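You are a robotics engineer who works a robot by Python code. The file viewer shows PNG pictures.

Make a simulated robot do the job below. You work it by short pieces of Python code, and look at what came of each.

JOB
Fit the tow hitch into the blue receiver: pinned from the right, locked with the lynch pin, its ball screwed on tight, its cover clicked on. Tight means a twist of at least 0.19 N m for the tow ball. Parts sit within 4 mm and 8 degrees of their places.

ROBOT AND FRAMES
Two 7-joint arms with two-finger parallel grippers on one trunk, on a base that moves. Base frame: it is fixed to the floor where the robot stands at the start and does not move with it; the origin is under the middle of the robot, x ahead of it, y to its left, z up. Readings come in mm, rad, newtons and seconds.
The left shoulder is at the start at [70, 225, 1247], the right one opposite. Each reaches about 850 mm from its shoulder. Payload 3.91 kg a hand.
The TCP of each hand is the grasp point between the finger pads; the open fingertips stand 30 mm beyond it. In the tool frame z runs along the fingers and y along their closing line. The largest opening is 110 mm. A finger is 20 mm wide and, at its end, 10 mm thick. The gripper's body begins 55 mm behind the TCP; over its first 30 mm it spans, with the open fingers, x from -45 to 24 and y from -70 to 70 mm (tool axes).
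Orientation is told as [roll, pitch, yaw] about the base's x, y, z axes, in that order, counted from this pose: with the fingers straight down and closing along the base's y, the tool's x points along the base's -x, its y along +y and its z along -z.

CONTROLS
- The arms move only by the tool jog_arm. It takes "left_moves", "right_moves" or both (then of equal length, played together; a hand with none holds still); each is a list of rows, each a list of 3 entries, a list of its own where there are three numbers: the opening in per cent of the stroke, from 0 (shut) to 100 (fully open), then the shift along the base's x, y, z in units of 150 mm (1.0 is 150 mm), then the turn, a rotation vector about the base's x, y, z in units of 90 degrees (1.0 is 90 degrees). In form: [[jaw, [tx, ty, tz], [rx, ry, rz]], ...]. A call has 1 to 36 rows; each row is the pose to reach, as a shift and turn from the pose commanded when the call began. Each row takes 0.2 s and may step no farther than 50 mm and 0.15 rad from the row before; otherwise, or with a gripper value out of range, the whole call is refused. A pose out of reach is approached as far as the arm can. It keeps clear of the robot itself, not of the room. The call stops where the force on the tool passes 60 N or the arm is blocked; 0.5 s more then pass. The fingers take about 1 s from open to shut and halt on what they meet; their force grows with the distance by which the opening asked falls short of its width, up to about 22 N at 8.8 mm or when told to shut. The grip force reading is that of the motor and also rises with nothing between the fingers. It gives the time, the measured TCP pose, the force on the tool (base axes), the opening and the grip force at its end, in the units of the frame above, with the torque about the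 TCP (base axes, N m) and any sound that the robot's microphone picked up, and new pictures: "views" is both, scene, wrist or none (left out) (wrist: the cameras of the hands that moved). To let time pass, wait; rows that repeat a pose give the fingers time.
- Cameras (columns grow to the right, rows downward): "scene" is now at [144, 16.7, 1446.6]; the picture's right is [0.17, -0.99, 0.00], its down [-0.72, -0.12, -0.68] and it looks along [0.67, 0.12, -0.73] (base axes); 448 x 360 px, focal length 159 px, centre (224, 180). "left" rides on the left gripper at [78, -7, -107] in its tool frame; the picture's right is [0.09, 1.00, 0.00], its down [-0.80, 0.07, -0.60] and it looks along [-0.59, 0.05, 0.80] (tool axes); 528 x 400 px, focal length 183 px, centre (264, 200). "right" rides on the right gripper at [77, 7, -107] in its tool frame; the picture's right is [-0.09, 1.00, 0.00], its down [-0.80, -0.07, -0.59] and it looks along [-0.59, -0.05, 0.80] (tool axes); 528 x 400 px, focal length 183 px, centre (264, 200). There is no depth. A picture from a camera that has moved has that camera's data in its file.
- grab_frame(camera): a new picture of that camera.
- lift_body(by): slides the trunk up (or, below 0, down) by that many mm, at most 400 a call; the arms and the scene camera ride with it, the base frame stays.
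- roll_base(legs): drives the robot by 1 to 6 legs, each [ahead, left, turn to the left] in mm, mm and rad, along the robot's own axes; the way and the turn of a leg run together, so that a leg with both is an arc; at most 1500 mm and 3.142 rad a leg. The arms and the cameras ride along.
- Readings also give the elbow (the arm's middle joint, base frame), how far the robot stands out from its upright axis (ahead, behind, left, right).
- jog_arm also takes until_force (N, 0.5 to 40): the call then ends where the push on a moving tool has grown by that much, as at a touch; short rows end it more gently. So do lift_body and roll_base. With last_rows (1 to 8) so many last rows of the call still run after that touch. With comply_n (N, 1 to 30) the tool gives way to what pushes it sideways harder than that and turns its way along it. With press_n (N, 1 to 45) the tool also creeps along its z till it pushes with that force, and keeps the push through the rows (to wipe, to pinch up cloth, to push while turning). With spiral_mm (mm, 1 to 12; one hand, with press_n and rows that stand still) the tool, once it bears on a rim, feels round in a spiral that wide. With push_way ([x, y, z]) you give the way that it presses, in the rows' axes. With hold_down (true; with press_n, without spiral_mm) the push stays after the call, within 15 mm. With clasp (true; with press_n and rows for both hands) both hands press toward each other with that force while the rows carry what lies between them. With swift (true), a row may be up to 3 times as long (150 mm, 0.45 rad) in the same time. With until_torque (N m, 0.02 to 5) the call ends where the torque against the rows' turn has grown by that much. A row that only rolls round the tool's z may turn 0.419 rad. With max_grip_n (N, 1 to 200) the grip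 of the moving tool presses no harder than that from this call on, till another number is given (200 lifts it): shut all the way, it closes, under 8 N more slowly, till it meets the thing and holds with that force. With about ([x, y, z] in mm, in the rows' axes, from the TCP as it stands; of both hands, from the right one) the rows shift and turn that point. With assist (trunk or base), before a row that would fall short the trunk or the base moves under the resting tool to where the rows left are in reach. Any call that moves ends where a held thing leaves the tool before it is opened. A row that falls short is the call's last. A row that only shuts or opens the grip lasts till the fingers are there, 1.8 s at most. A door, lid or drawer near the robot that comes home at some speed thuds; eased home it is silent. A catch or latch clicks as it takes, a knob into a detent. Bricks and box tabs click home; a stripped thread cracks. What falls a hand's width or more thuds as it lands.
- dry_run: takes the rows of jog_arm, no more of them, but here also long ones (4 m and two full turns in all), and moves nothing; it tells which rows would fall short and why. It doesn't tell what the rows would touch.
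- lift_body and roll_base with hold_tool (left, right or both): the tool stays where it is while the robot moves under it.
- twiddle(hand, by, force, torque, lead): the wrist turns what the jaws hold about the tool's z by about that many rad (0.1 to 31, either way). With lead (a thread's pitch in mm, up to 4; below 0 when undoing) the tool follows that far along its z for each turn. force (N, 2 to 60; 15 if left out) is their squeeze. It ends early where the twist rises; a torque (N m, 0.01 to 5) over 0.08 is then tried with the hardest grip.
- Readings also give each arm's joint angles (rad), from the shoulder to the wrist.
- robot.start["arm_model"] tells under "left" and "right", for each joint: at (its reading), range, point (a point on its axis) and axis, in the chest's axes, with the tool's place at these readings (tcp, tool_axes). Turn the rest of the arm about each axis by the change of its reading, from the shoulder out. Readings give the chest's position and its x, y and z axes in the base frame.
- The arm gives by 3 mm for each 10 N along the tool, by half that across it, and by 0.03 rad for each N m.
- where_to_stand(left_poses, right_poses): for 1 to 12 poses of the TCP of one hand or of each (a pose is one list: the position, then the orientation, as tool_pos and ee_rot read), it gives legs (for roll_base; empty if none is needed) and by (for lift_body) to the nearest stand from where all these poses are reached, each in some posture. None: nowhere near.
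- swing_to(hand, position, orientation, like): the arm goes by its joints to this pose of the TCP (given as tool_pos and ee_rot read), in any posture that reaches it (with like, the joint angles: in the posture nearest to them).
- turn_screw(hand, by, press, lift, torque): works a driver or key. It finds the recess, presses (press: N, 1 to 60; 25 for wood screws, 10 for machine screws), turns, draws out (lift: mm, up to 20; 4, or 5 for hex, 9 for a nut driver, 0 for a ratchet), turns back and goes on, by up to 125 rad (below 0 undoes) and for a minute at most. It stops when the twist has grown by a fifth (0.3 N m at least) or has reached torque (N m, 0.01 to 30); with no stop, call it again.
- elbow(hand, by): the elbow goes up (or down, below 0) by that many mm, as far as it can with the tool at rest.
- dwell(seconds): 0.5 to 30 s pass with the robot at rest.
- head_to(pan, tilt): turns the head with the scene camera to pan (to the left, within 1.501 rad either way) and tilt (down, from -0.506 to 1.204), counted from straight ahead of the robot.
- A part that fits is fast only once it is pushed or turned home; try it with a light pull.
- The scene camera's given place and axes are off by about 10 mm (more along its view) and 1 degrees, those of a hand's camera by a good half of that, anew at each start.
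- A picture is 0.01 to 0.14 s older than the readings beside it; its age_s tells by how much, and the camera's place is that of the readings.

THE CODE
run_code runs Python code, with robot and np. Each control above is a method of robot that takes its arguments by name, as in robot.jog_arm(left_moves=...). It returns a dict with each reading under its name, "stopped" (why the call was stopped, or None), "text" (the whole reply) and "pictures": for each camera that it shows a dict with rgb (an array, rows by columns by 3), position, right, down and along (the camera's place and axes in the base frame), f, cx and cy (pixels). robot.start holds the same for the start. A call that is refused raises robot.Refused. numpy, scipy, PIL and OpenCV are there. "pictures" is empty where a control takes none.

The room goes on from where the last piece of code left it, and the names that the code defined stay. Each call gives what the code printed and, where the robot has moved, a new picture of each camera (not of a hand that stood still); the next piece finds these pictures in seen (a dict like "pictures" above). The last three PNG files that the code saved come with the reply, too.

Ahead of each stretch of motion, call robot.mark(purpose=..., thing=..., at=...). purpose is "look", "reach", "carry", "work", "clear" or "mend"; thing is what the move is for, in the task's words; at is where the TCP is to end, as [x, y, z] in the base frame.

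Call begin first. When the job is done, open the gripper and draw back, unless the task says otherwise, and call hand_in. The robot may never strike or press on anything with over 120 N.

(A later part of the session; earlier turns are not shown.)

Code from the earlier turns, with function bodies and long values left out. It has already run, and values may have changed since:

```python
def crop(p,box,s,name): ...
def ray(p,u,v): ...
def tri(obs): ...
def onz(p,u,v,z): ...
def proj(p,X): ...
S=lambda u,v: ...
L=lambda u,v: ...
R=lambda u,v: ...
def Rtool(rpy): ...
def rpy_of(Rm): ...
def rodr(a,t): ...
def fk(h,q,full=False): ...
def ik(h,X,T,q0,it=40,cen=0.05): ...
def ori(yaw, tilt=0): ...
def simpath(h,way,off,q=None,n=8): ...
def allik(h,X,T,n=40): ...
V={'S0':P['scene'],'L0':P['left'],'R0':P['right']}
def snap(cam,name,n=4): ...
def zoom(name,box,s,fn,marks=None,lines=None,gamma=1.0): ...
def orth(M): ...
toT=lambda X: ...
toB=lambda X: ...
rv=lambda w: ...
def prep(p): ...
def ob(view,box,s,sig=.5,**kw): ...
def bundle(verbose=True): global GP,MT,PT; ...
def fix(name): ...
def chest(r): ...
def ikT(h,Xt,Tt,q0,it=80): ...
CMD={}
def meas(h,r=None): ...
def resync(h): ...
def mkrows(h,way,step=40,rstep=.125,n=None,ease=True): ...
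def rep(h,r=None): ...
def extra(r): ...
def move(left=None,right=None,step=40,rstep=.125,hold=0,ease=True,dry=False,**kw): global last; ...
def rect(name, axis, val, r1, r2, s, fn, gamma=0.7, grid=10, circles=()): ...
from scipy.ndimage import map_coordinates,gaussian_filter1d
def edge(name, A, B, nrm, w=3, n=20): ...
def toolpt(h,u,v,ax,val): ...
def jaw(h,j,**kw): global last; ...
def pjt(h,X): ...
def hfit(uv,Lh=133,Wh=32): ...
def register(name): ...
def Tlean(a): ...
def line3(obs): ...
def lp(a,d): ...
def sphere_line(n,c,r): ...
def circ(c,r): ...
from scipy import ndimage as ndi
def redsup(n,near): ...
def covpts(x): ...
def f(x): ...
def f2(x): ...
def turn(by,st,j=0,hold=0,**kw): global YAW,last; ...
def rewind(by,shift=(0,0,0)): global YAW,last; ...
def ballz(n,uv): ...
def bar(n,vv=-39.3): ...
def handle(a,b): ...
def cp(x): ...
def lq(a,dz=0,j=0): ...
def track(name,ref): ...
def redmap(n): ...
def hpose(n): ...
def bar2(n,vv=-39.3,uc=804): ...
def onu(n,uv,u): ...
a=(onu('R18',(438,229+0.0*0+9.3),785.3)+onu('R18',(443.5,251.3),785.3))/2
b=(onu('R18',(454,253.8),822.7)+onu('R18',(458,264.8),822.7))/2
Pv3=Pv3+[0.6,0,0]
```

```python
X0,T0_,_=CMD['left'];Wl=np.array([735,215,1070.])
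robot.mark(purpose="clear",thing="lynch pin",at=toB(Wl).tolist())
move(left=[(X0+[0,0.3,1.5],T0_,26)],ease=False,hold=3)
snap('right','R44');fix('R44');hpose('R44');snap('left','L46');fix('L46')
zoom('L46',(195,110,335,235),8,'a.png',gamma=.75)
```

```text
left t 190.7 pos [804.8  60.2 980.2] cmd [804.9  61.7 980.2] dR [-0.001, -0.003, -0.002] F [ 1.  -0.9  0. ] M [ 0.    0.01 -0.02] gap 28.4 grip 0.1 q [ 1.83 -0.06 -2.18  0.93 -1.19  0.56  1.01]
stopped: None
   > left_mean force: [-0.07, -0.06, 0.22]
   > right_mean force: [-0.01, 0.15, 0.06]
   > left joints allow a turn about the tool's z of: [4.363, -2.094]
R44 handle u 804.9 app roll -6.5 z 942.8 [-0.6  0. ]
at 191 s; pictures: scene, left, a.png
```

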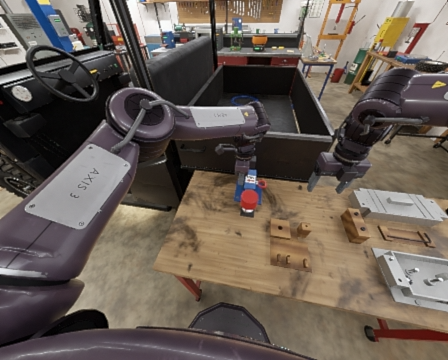

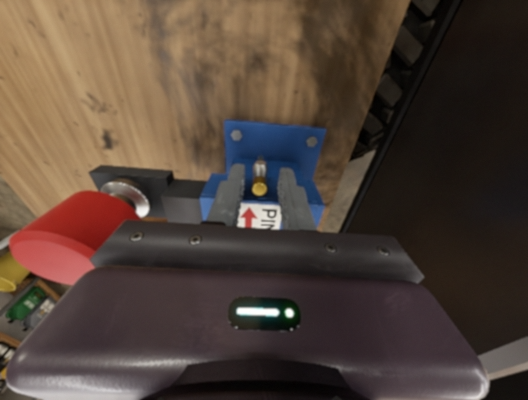

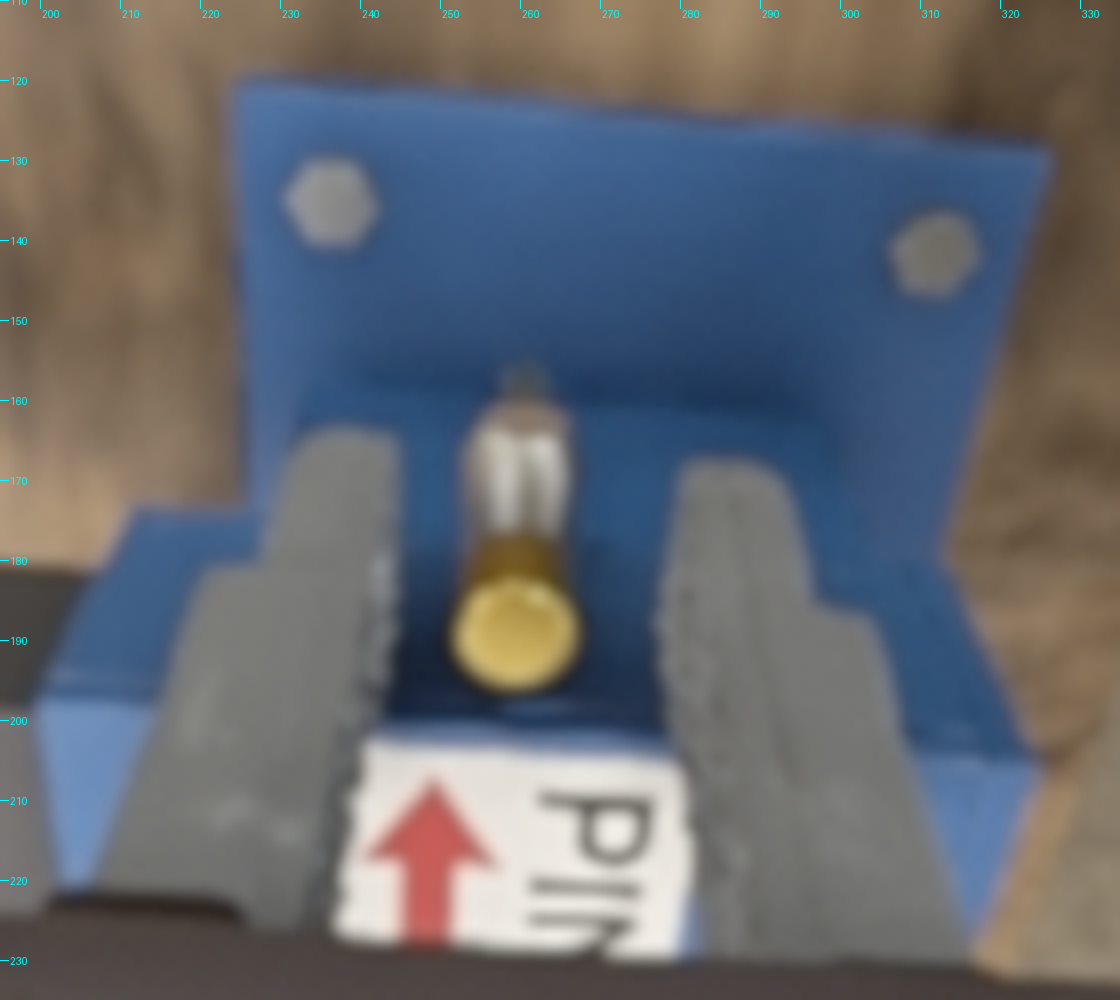

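```python
def nose(n):
    f_=754.6+edge(n,[754.6,42,965.5],[754.6,30,965.5],[1,0,0],4);b_=860.6+edge(n,[860.6,43,965.5],[860.6,30,965.5],[1,0,0],4)
    off=(f_+b_)/2-807.6
    t=np.arange(794,815,.05);G=np.stack([np.c_[t,0*t+v,0*t+942.7] for v in (63,64,65,66)]);uv=proj(V[n],toB(G))-.5
    a=V[n]['rgb'].astype(float);m=map_coordinates(a[...,0]/(a[...,2]+1),[uv[...,1],uv[...,0]],order=1).mean(0)>.72
    piv=toT(V[n]['X']+V[n]['T']@[-5.6,0,38])
    print(n,'edges %.1f %.1f'%(f_,b_),'nose %.1f w %.1f'%(t[m].mean()-off,m.sum()*.05),'pivot %.1f'%(piv[0]-off))
for n in ['L39','L40','L41','L42','L43','L44','L45','L46']:nose(n)
top=toT(onz(V['L46'],195+517/8,110+634/8,962.6));bot=toT(onz(V['L46'],195+526/8,110+375/8,894.5));print(top,bot,np.degrees(np.arctan2((top-bot)[:2],68)))
rect('L39','z',942.7,(80,40),(820,790),20,'a.png',grid=2);rect('L46','z',942.7,(80,40),(820,790),20,'b.png',grid=2)
```

```text
L39 edges 754.6 859.8 nose 804.0 w 12.4 pivot 803.8
L40 edges 754.5 860.4 nose 804.6 w 21.0 pivot 803.7
L41 edges 755.6 861.1 nose 803.7 w 21.0 pivot 804.4
L42 edges 755.7 861.4 nose 803.5 w 21.0 pivot 804.9
L43 edges 755.5 860.9 nose 803.9 w 21.0 pivot 803.7
L44 edges 755.4 860.7 nose 803.9 w 20.6 pivot 803.4
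L45 edges 755.3 860.6 nose 804.1 w 21.0 pivot 803.7
L46 edges 755.2 861.1 nose 803.1 w 12.2 pivot 805.3
[804.23  55.24 962.6 ] [804.92  54.47 894.5 ] [-0.58  0.64]
at 191 s; pictures: a.png, b.png
```

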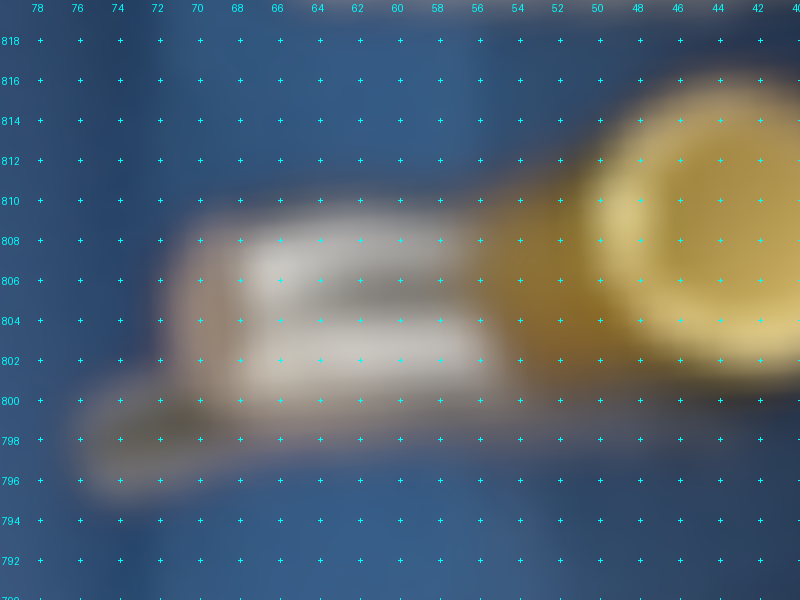

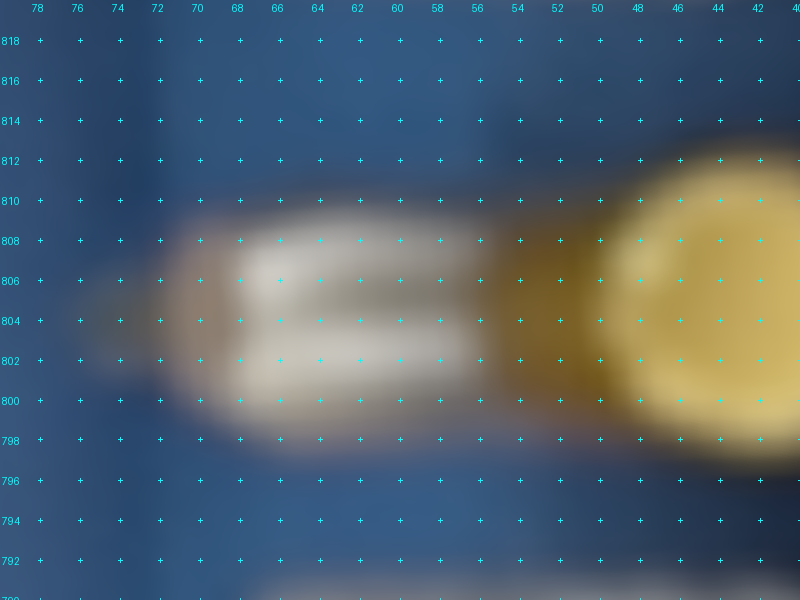

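```python
robot.mark(purpose="mend",thing="hitch pin",at=toB(lq(9.5)[0]).tolist())
Pv3=Pv3+[-0.3,0,0]
move(left=[lq(2,0,0),lq(9.5,0.2,0)],step=2,rstep=.02)
snap('right','R45');fix('R45');hpose('R45')
jaw('left',22)
snap('right','R46');fix('R46');hpose('R46');snap('left','L47');fix('L47');nose('L47')
zoom('L47',(195,110,335,235),8,'a.png',gamma=.75)
```

```text
left t 192.8 pos [799.4  60.2 981.5] cmd [798.6  61.4 980.7] dR [-0.0, 0.003, -0.001] F [ 0.1  1.  -0.5] M [ 0.01 -0.03 -0.01] gap 10.9 grip 22.3 q [ 1.87  0.07 -2.1   1.2  -1.12  0.3   1.15]
stopped: None
   > left joints allow a turn about the tool's z of: [4.363, -2.094]
R45 handle u 802.9 app roll -1.0 z 942.9 [-0.4  0. ]
left t 193.7 pos [799.1  59.7 981.1] cmd [798.6  61.4 980.7] dR [0.001, 0.003, -0.003] F [ 0.2 -0.1 -0.4] M [-0.02  0.   -0.01] gap 24.8 grip 0.0 q [ 1.86  0.07 -2.1   1.2  -1.12  0.3   1.15]
None
   > left_mean force: [0.07, -0.13, -0.53]
   > right_mean force: [-0.13, -0.05, 0.25]
   > left joints allow a turn about the tool's z of: [4.363, -2.094]
R46 handle u 803.8 app roll -10.5 z 943.2 [-0.8  0. ]
L47 edges 755.2 862.0 nose 804.8 w 13.2 pivot 804.0
at 194 s; pictures: scene, left, a.png
```

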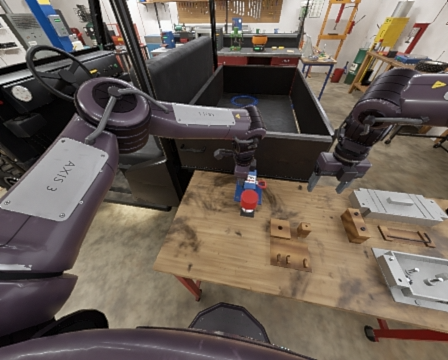

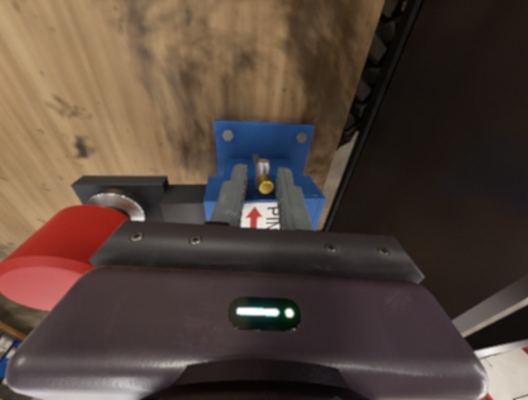

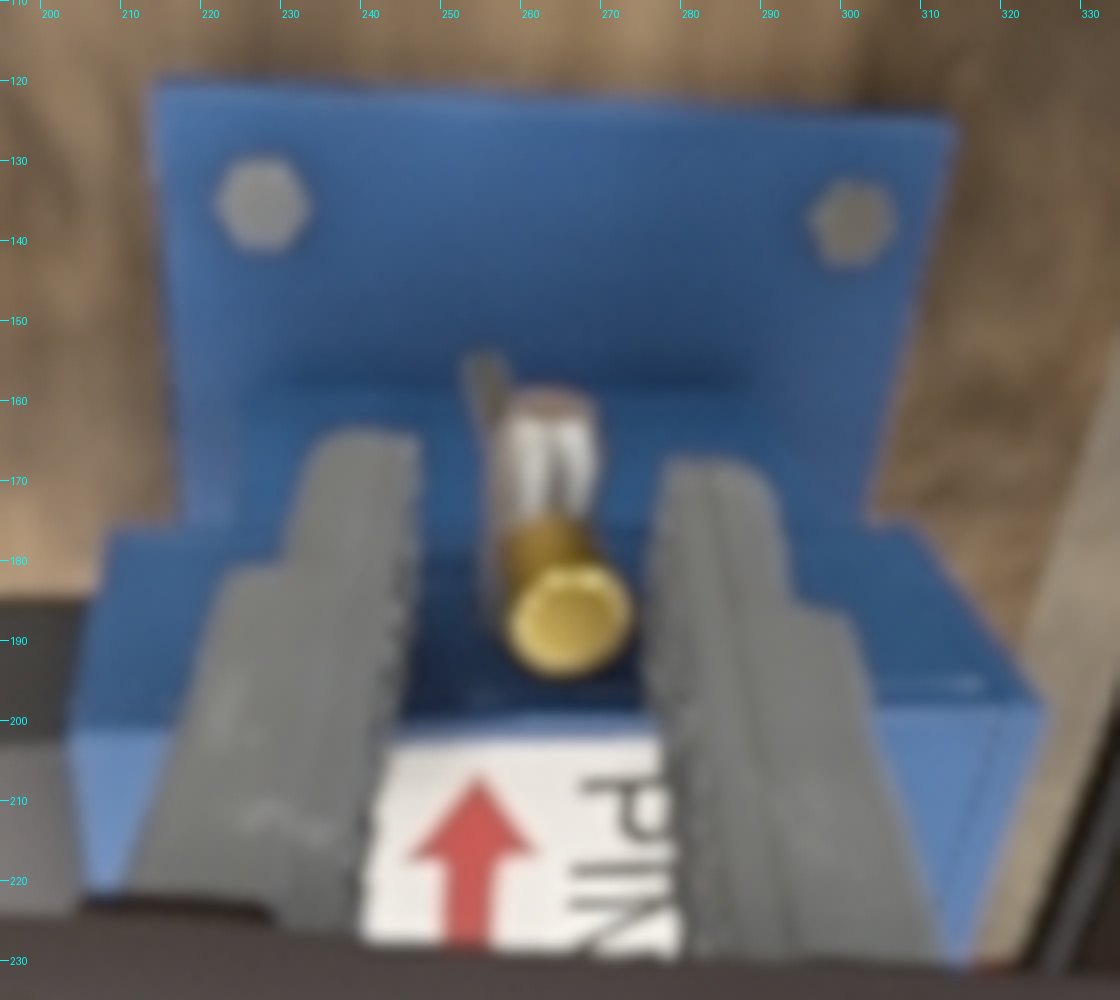

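```python
P_=Pv3.copy();w1=lq(9.5,0,0);Pv3=P_+[-0.9,0,0];w2=lq(7.5,-1.0,0)
jaw('left',0)
move(left=[w2],step=1,rstep=.02)
snap('right','R47');fix('R47');hpose('R47');snap('left','L48');fix('L48');nose('L48')
```

```text
left t 194.4 pos [799.3  60.5 981.4] cmd [798.6  61.4 980.7] dR [-0.006, 0.004, -0.006] F [ 0.  -0.7  0.2] M [0.01 0.03 0.04] gap 10.6 grip 21.9 q [ 1.86  0.07 -2.1   1.2  -1.11  0.3   1.15]
None
   > left_mean force: [-0.07, -0.08, -0.05]
   > right_mean force: [-0.13, 0.11, -0.14]
   > left joints allow a turn about the tool's z of: [4.363, -2.094]
left t 195.2 pos [799.4  60.2 981.1] cmd [799.2  61.4 979.7] dR [-0.004, -0.004, -0.004] F [ 0.4 -0.5  1.5] M [-0.04 -0.    0.01] gap 10.6 grip 21.9 q [ 1.86  0.06 -2.1   1.16 -1.13  0.34  1.13]
stopped: None
   > left joints allow a turn about the tool's z of: [4.363, -2.094]
R47 handle u 803.4 app roll 11.9 z 943.2 [-0.8  0. ]
L48 edges 755.3 861.5 nose 803.7 w 21.0 pivot 803.4
at 195 s; pictures: scene, left
```

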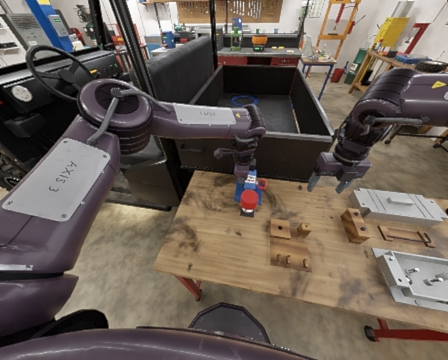

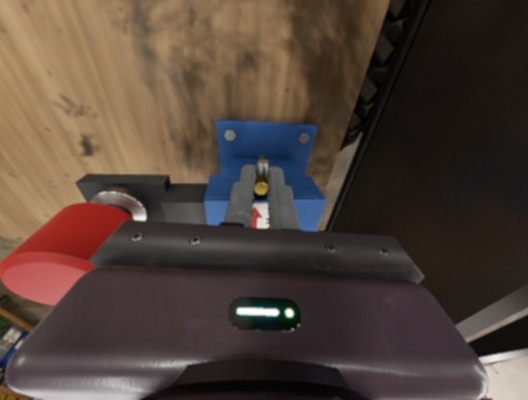

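```python
Pv3=P_+[-0.4,0,0];w1=lq(0,0.8,0);Pv3=P_+[0.4,0,0];w2=lq(-8.5,0.8,0)
move(left=[w1,w2],step=2,rstep=.03)
snap('right','R48');fix('R48');hpose('R48');snap('left','L49');fix('L49');nose('L49')
```

```text
left t 198.0 pos [808.8  59.9 981.3] cmd [811.   61.4 981.4] dR [-0.011, -0.0, -0.003] F [-0.1 -0.4 -0.2] M [ 0.01  0.01 -0.02] gap 10.6 grip 21.8 q [ 1.77 -0.27 -2.52  0.6  -1.18  1.04  0.91]
stopped: None
   > left joints allow a turn about the tool's z of: [0.0, 0.0]
R48 handle u 803.0 app roll -8.8 z 939.6 [-0.8  0. ]
L49 edges 754.6 860.1 nose 805.6 w 16.6 pivot 804.6
at 198 s; pictures: scene, left
```

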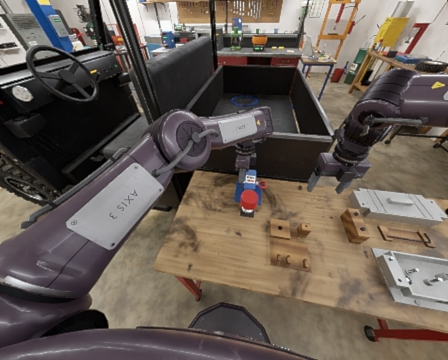

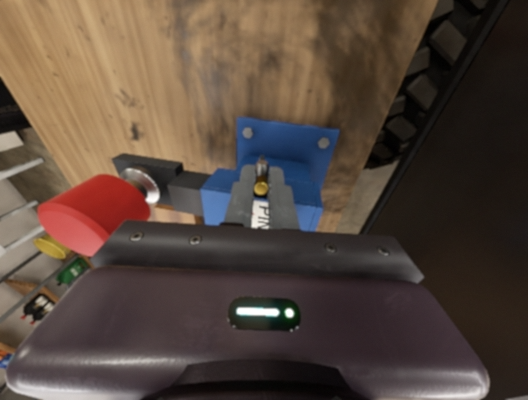

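```python
robot.mark(purpose="mend",thing="lynch pin",at=toB(lq(-4,-1.2)[0]).tolist())
Pv3=P_+[0.6,0.9,0]
move(left=[lq(-4,-1.2,0)],step=1.5,rstep=.025)
snap('right','R49');fix('R49');hpose('R49')
jaw('left',24)
snap('right','R50');fix('R50');hpose('R50');snap('left','L50');fix('L50');nose('L50')
zoom('L50',(195,110,335,235),8,'a.png',gamma=.75)
```

```text
left t 199.3 pos [808.6  60.4 979.5] cmd [808.1  62.3 979.7] dR [-0.003, 0.002, -0.006] F [ 0.2 -1.4  2.1] M [-0.05 -0.03  0.  ] gap 10.6 grip 21.3 q [ 1.81 -0.17 -2.32  0.76 -1.2   0.78  0.94]
stopped: None
   > left joints allow a turn about the tool's z of: [4.189, -2.269]
R49 handle u 801.5 app roll -10.0 z 942.2 [-0.6 -0.2]
left t 200.5 pos [807.7  60.9 979.9] cmd [808.1  62.3 979.7] dR [-0.003, 0.002, -0.006] F [1.1 0.3 0.4] M [ 0.   -0.02  0.01] gap 26.8 grip 0.0 q [ 1.81 -0.16 -2.32  0.77 -1.2   0.77  0.94]
None
   > left_mean force: [0.02, -0.27, 1.34]
   > right_mean force: [0.25, 0.05, -0.07]
   > left joints allow a turn about the tool's z of: [4.189, -2.269]
R50 handle u 801.9 app roll -12.8 z 941.4 [-0.6  0.2]
L50 edges 755.4 861.1 nose 805.5 w 11.5 pivot 805.2
at 201 s; pictures: scene, left, a.png
```

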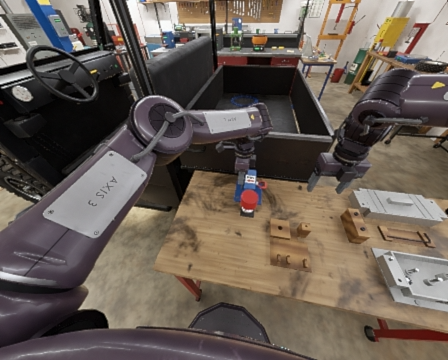

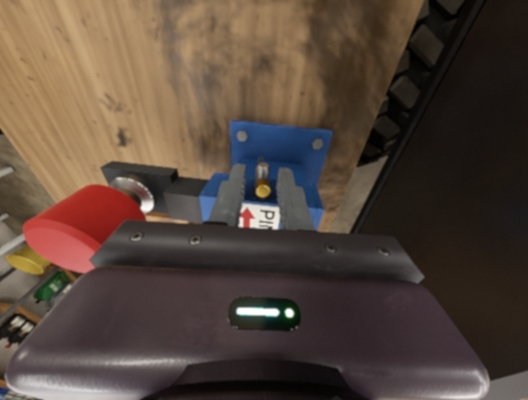

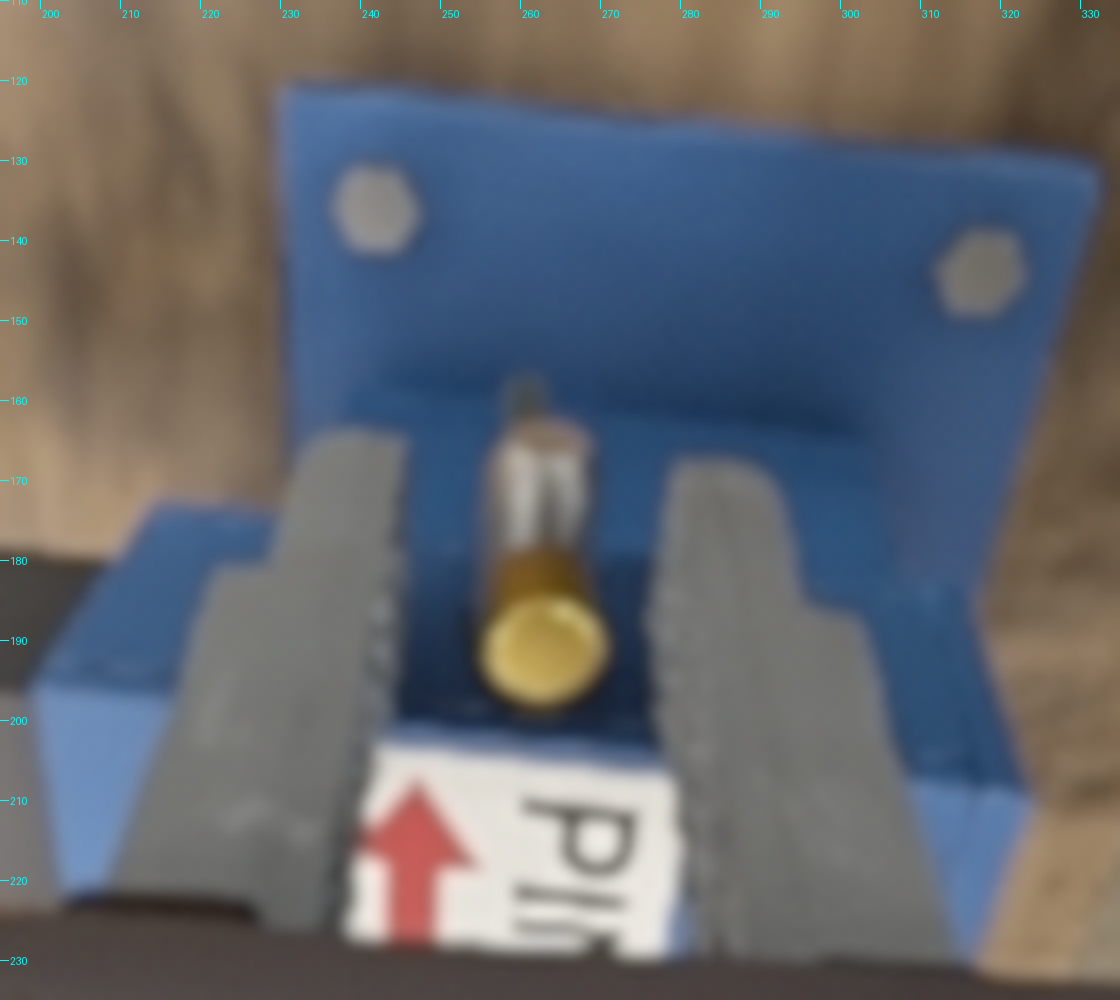

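```python
X0,T0_,_=CMD['left'];Wl=np.array([725,215,1070.])
robot.mark(purpose="clear",thing="lynch pin",at=toB(Wl).tolist())
move(left=[(X0+[1,6,30],T0_,28),(X0+[-15,50,65],ori(250,0),70),(Wl,ori(195,10),100)],step=35)
snap('left','L51');fix('L51');snap('right','R51');fix('R51');snap('scene','S20');fix('S20');hpose('R51')
zoom('L51',(330,20,528,260),5,'a.png',gamma=.75,marks=[PT[k] for k in ['r_tfl','r_tfr','s_nl','s_fl','lab_fl','lab_bl']]);zoom('R51',(0,0,170,220),5,'b.png',gamma=.75)
zoom('S20',(150,150,448,320),4,'c.png')
```

```text
left t 203.6 pos [ 721.6  213.6 1069.2] cmd [ 725.  215. 1070.] dR [-0.005, 0.007, -0.004] F [-1.4 -0.2 -0.3] M [-0.02  0.01 -0.01] gap 110.0 grip 0.0 q [ 2.26  0.56 -2.22  1.79 -1.17  0.34 -0.17]
stopped: None
   > left joints allow a turn about the tool's z of: [2.967, -3.142]
R51 handle u 801.8 app roll -13.1 z 941.1 [-0.2  0.2]
at 204 s; pictures: scene, left, a.png, b.png, c.png
```

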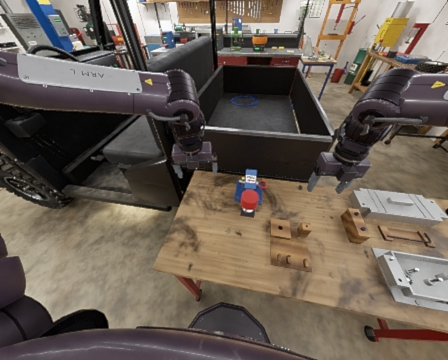

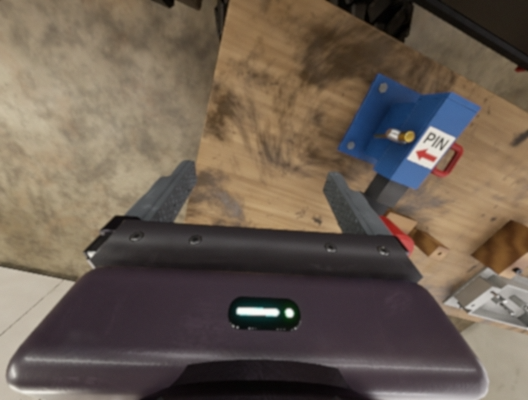

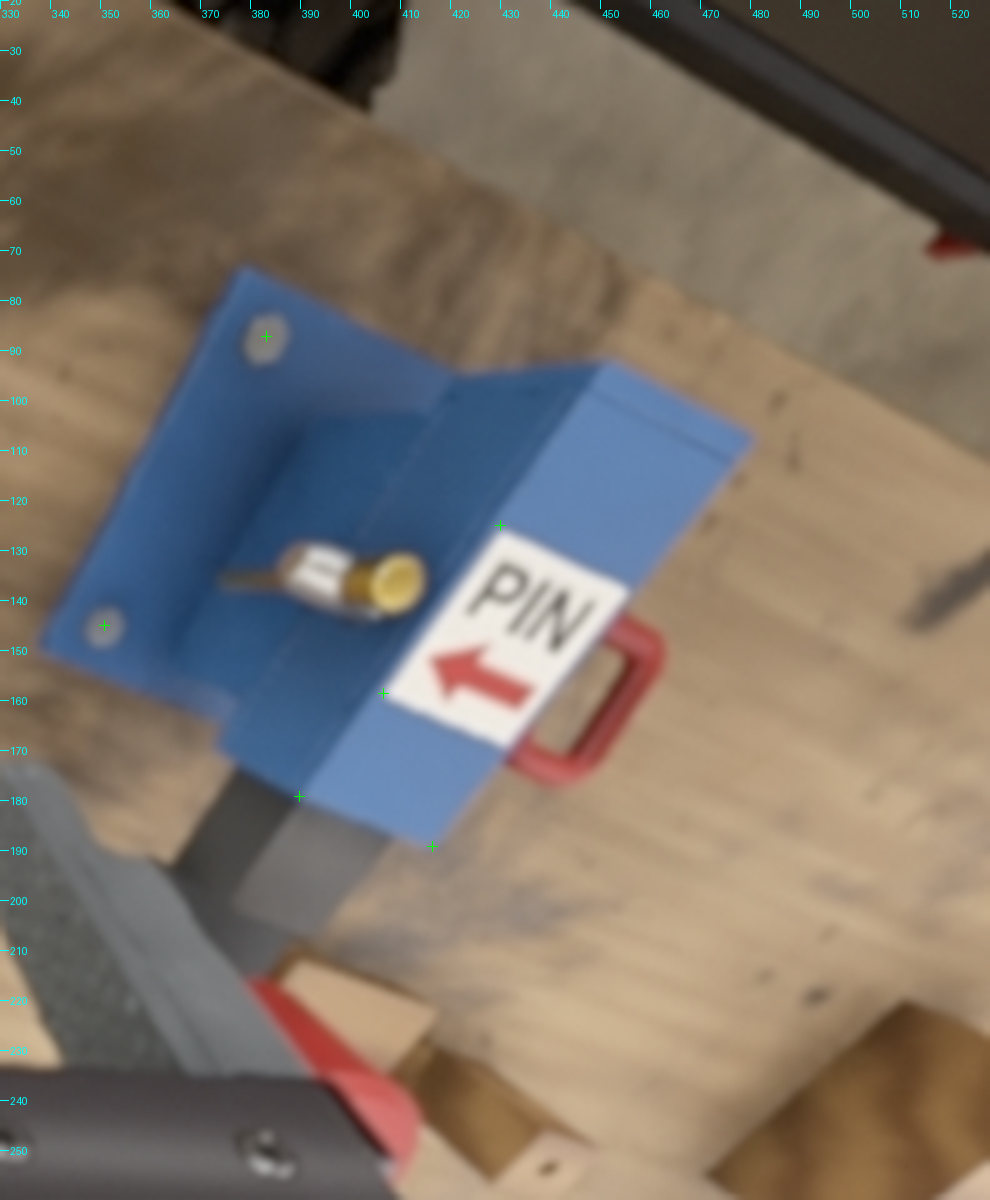

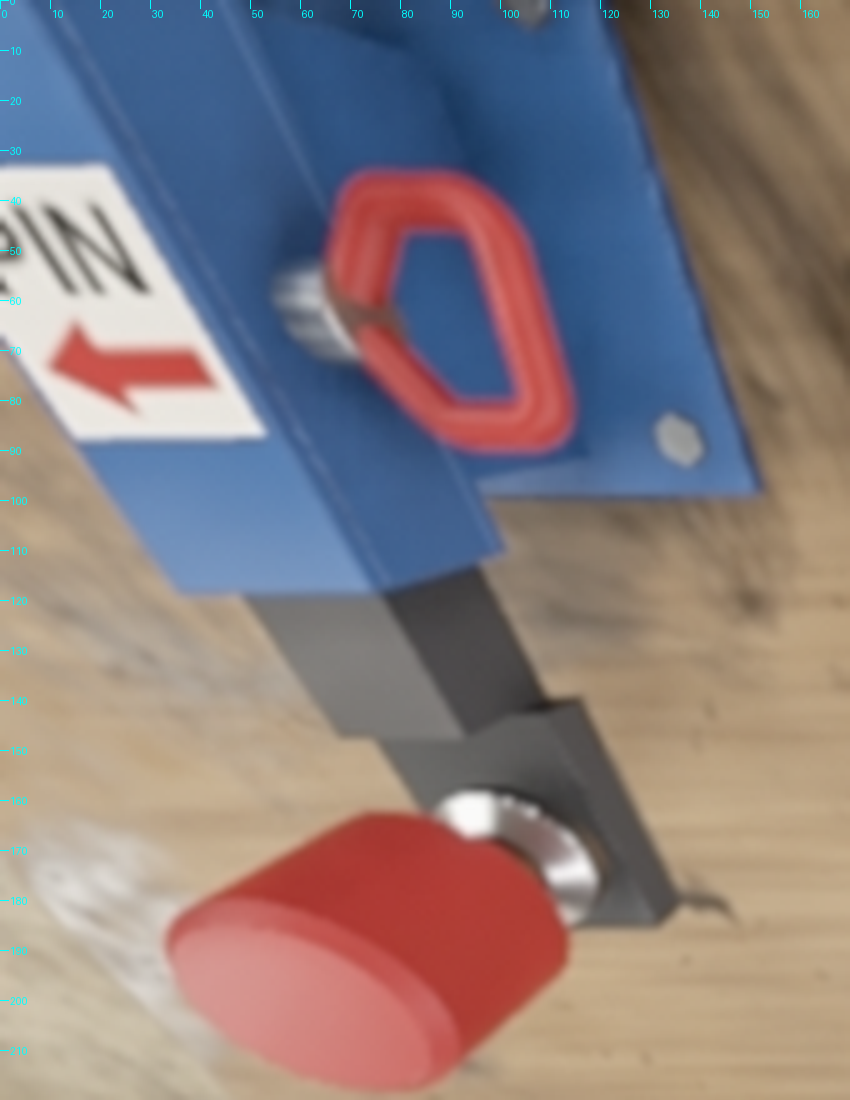

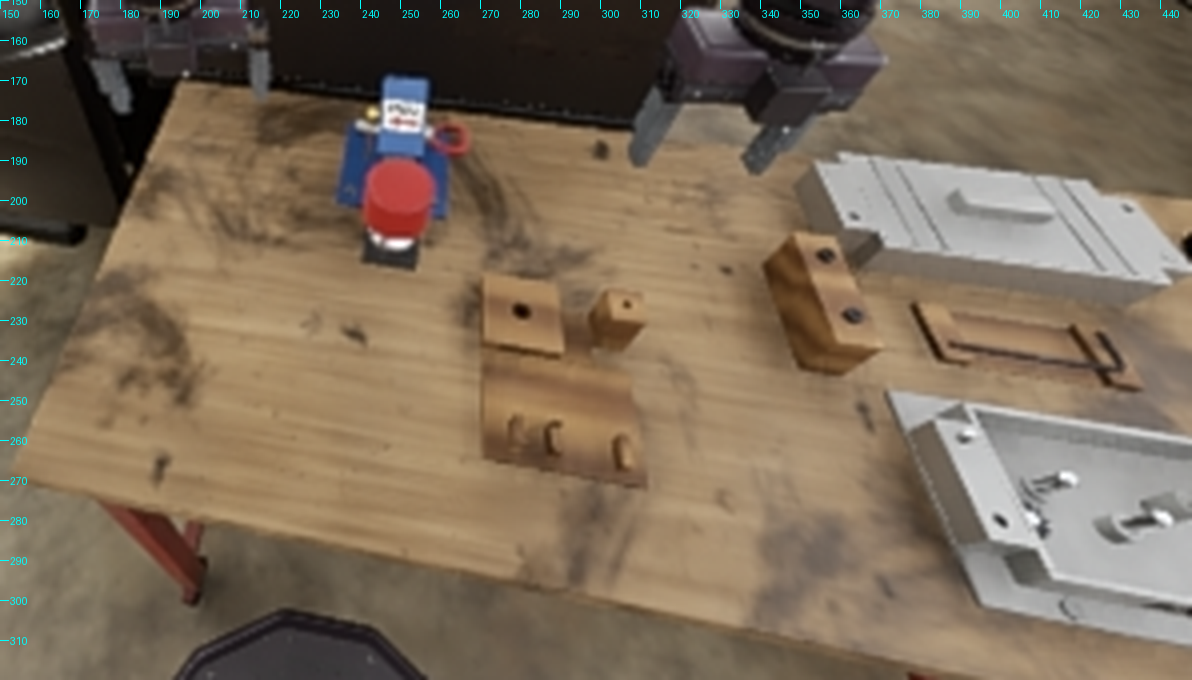

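```python
ob('L51',(330,20),5,.35,s_nl=(104,628),s_fl=(267,339),r_tfl=(299,797),r_tfr=(434,848),lab_fl=(383,694),lab_fr=(506,749),lab_bl=(500,527),lab_br=(633,591),r_tbr=(756,437))
ob('R51',(0,0),5,.35,s_nr=(680,440),b_nr=(762,493),r_tfr=(374,594),r_tfl=(177,593),lab_fr=(268,437),lab_fl=(75,439),lab_br=(107,165))
register('L51');register('R51');handle('L51','R51')
t_,e1=tri([(V['L51'],330+398/5,20+583/5),(V['L50'],195+544/8,110+651/8)]);print(toT(t_),e1)
for n,a,b in [('L51',(330+398/5,20+583/5),(330+220/5,20+580/5)),('L50',(195+544/8,110+651/8),(195+526/8,110+385/8))]:
    t_=toT(onz(V[n],*a,962.6));b_=toT(onz(V[n],*b,894.5));print(n,t_,b_,np.degrees(np.arctan2((t_-b_)[:2],68.1)))
print('shank rear',toT(onz(V['R51'],467/5,737/5,957.5)))
```

```text
L51 reg [ 0.1   0.41  0.18  0.64 -1.59 -0.41] rms 1.12 [ 723.15  214.61 1070.29]
R51 reg [ 1.3  -0.18 -0.74  0.07 -0.83 -1.17] rms 0.87 [ 716.15 -200.93 1073.08]
roll deg -9.503091846080467 yaw -1.9576391057782054 bar z 942.7701589393531 bar dv -1.4961731005402585 [ -0.14 944.13] [ -0.22 940.62]
[808.74  50.08 956.11] [0.24 0.24]
L51 [807.93  55.43 962.6 ] [799.61  55.47 894.5 ] [ 6.96 -0.04]
L50 [808.83  54.12 962.6 ] [801.04  53.43 894.5 ] [6.52 0.57]
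shank rear [718.78   8.61 957.5 ]
at 204 s; pictures: none, as the robot has not moved
```

Request:
hand_in()

```text
Handed in.
```

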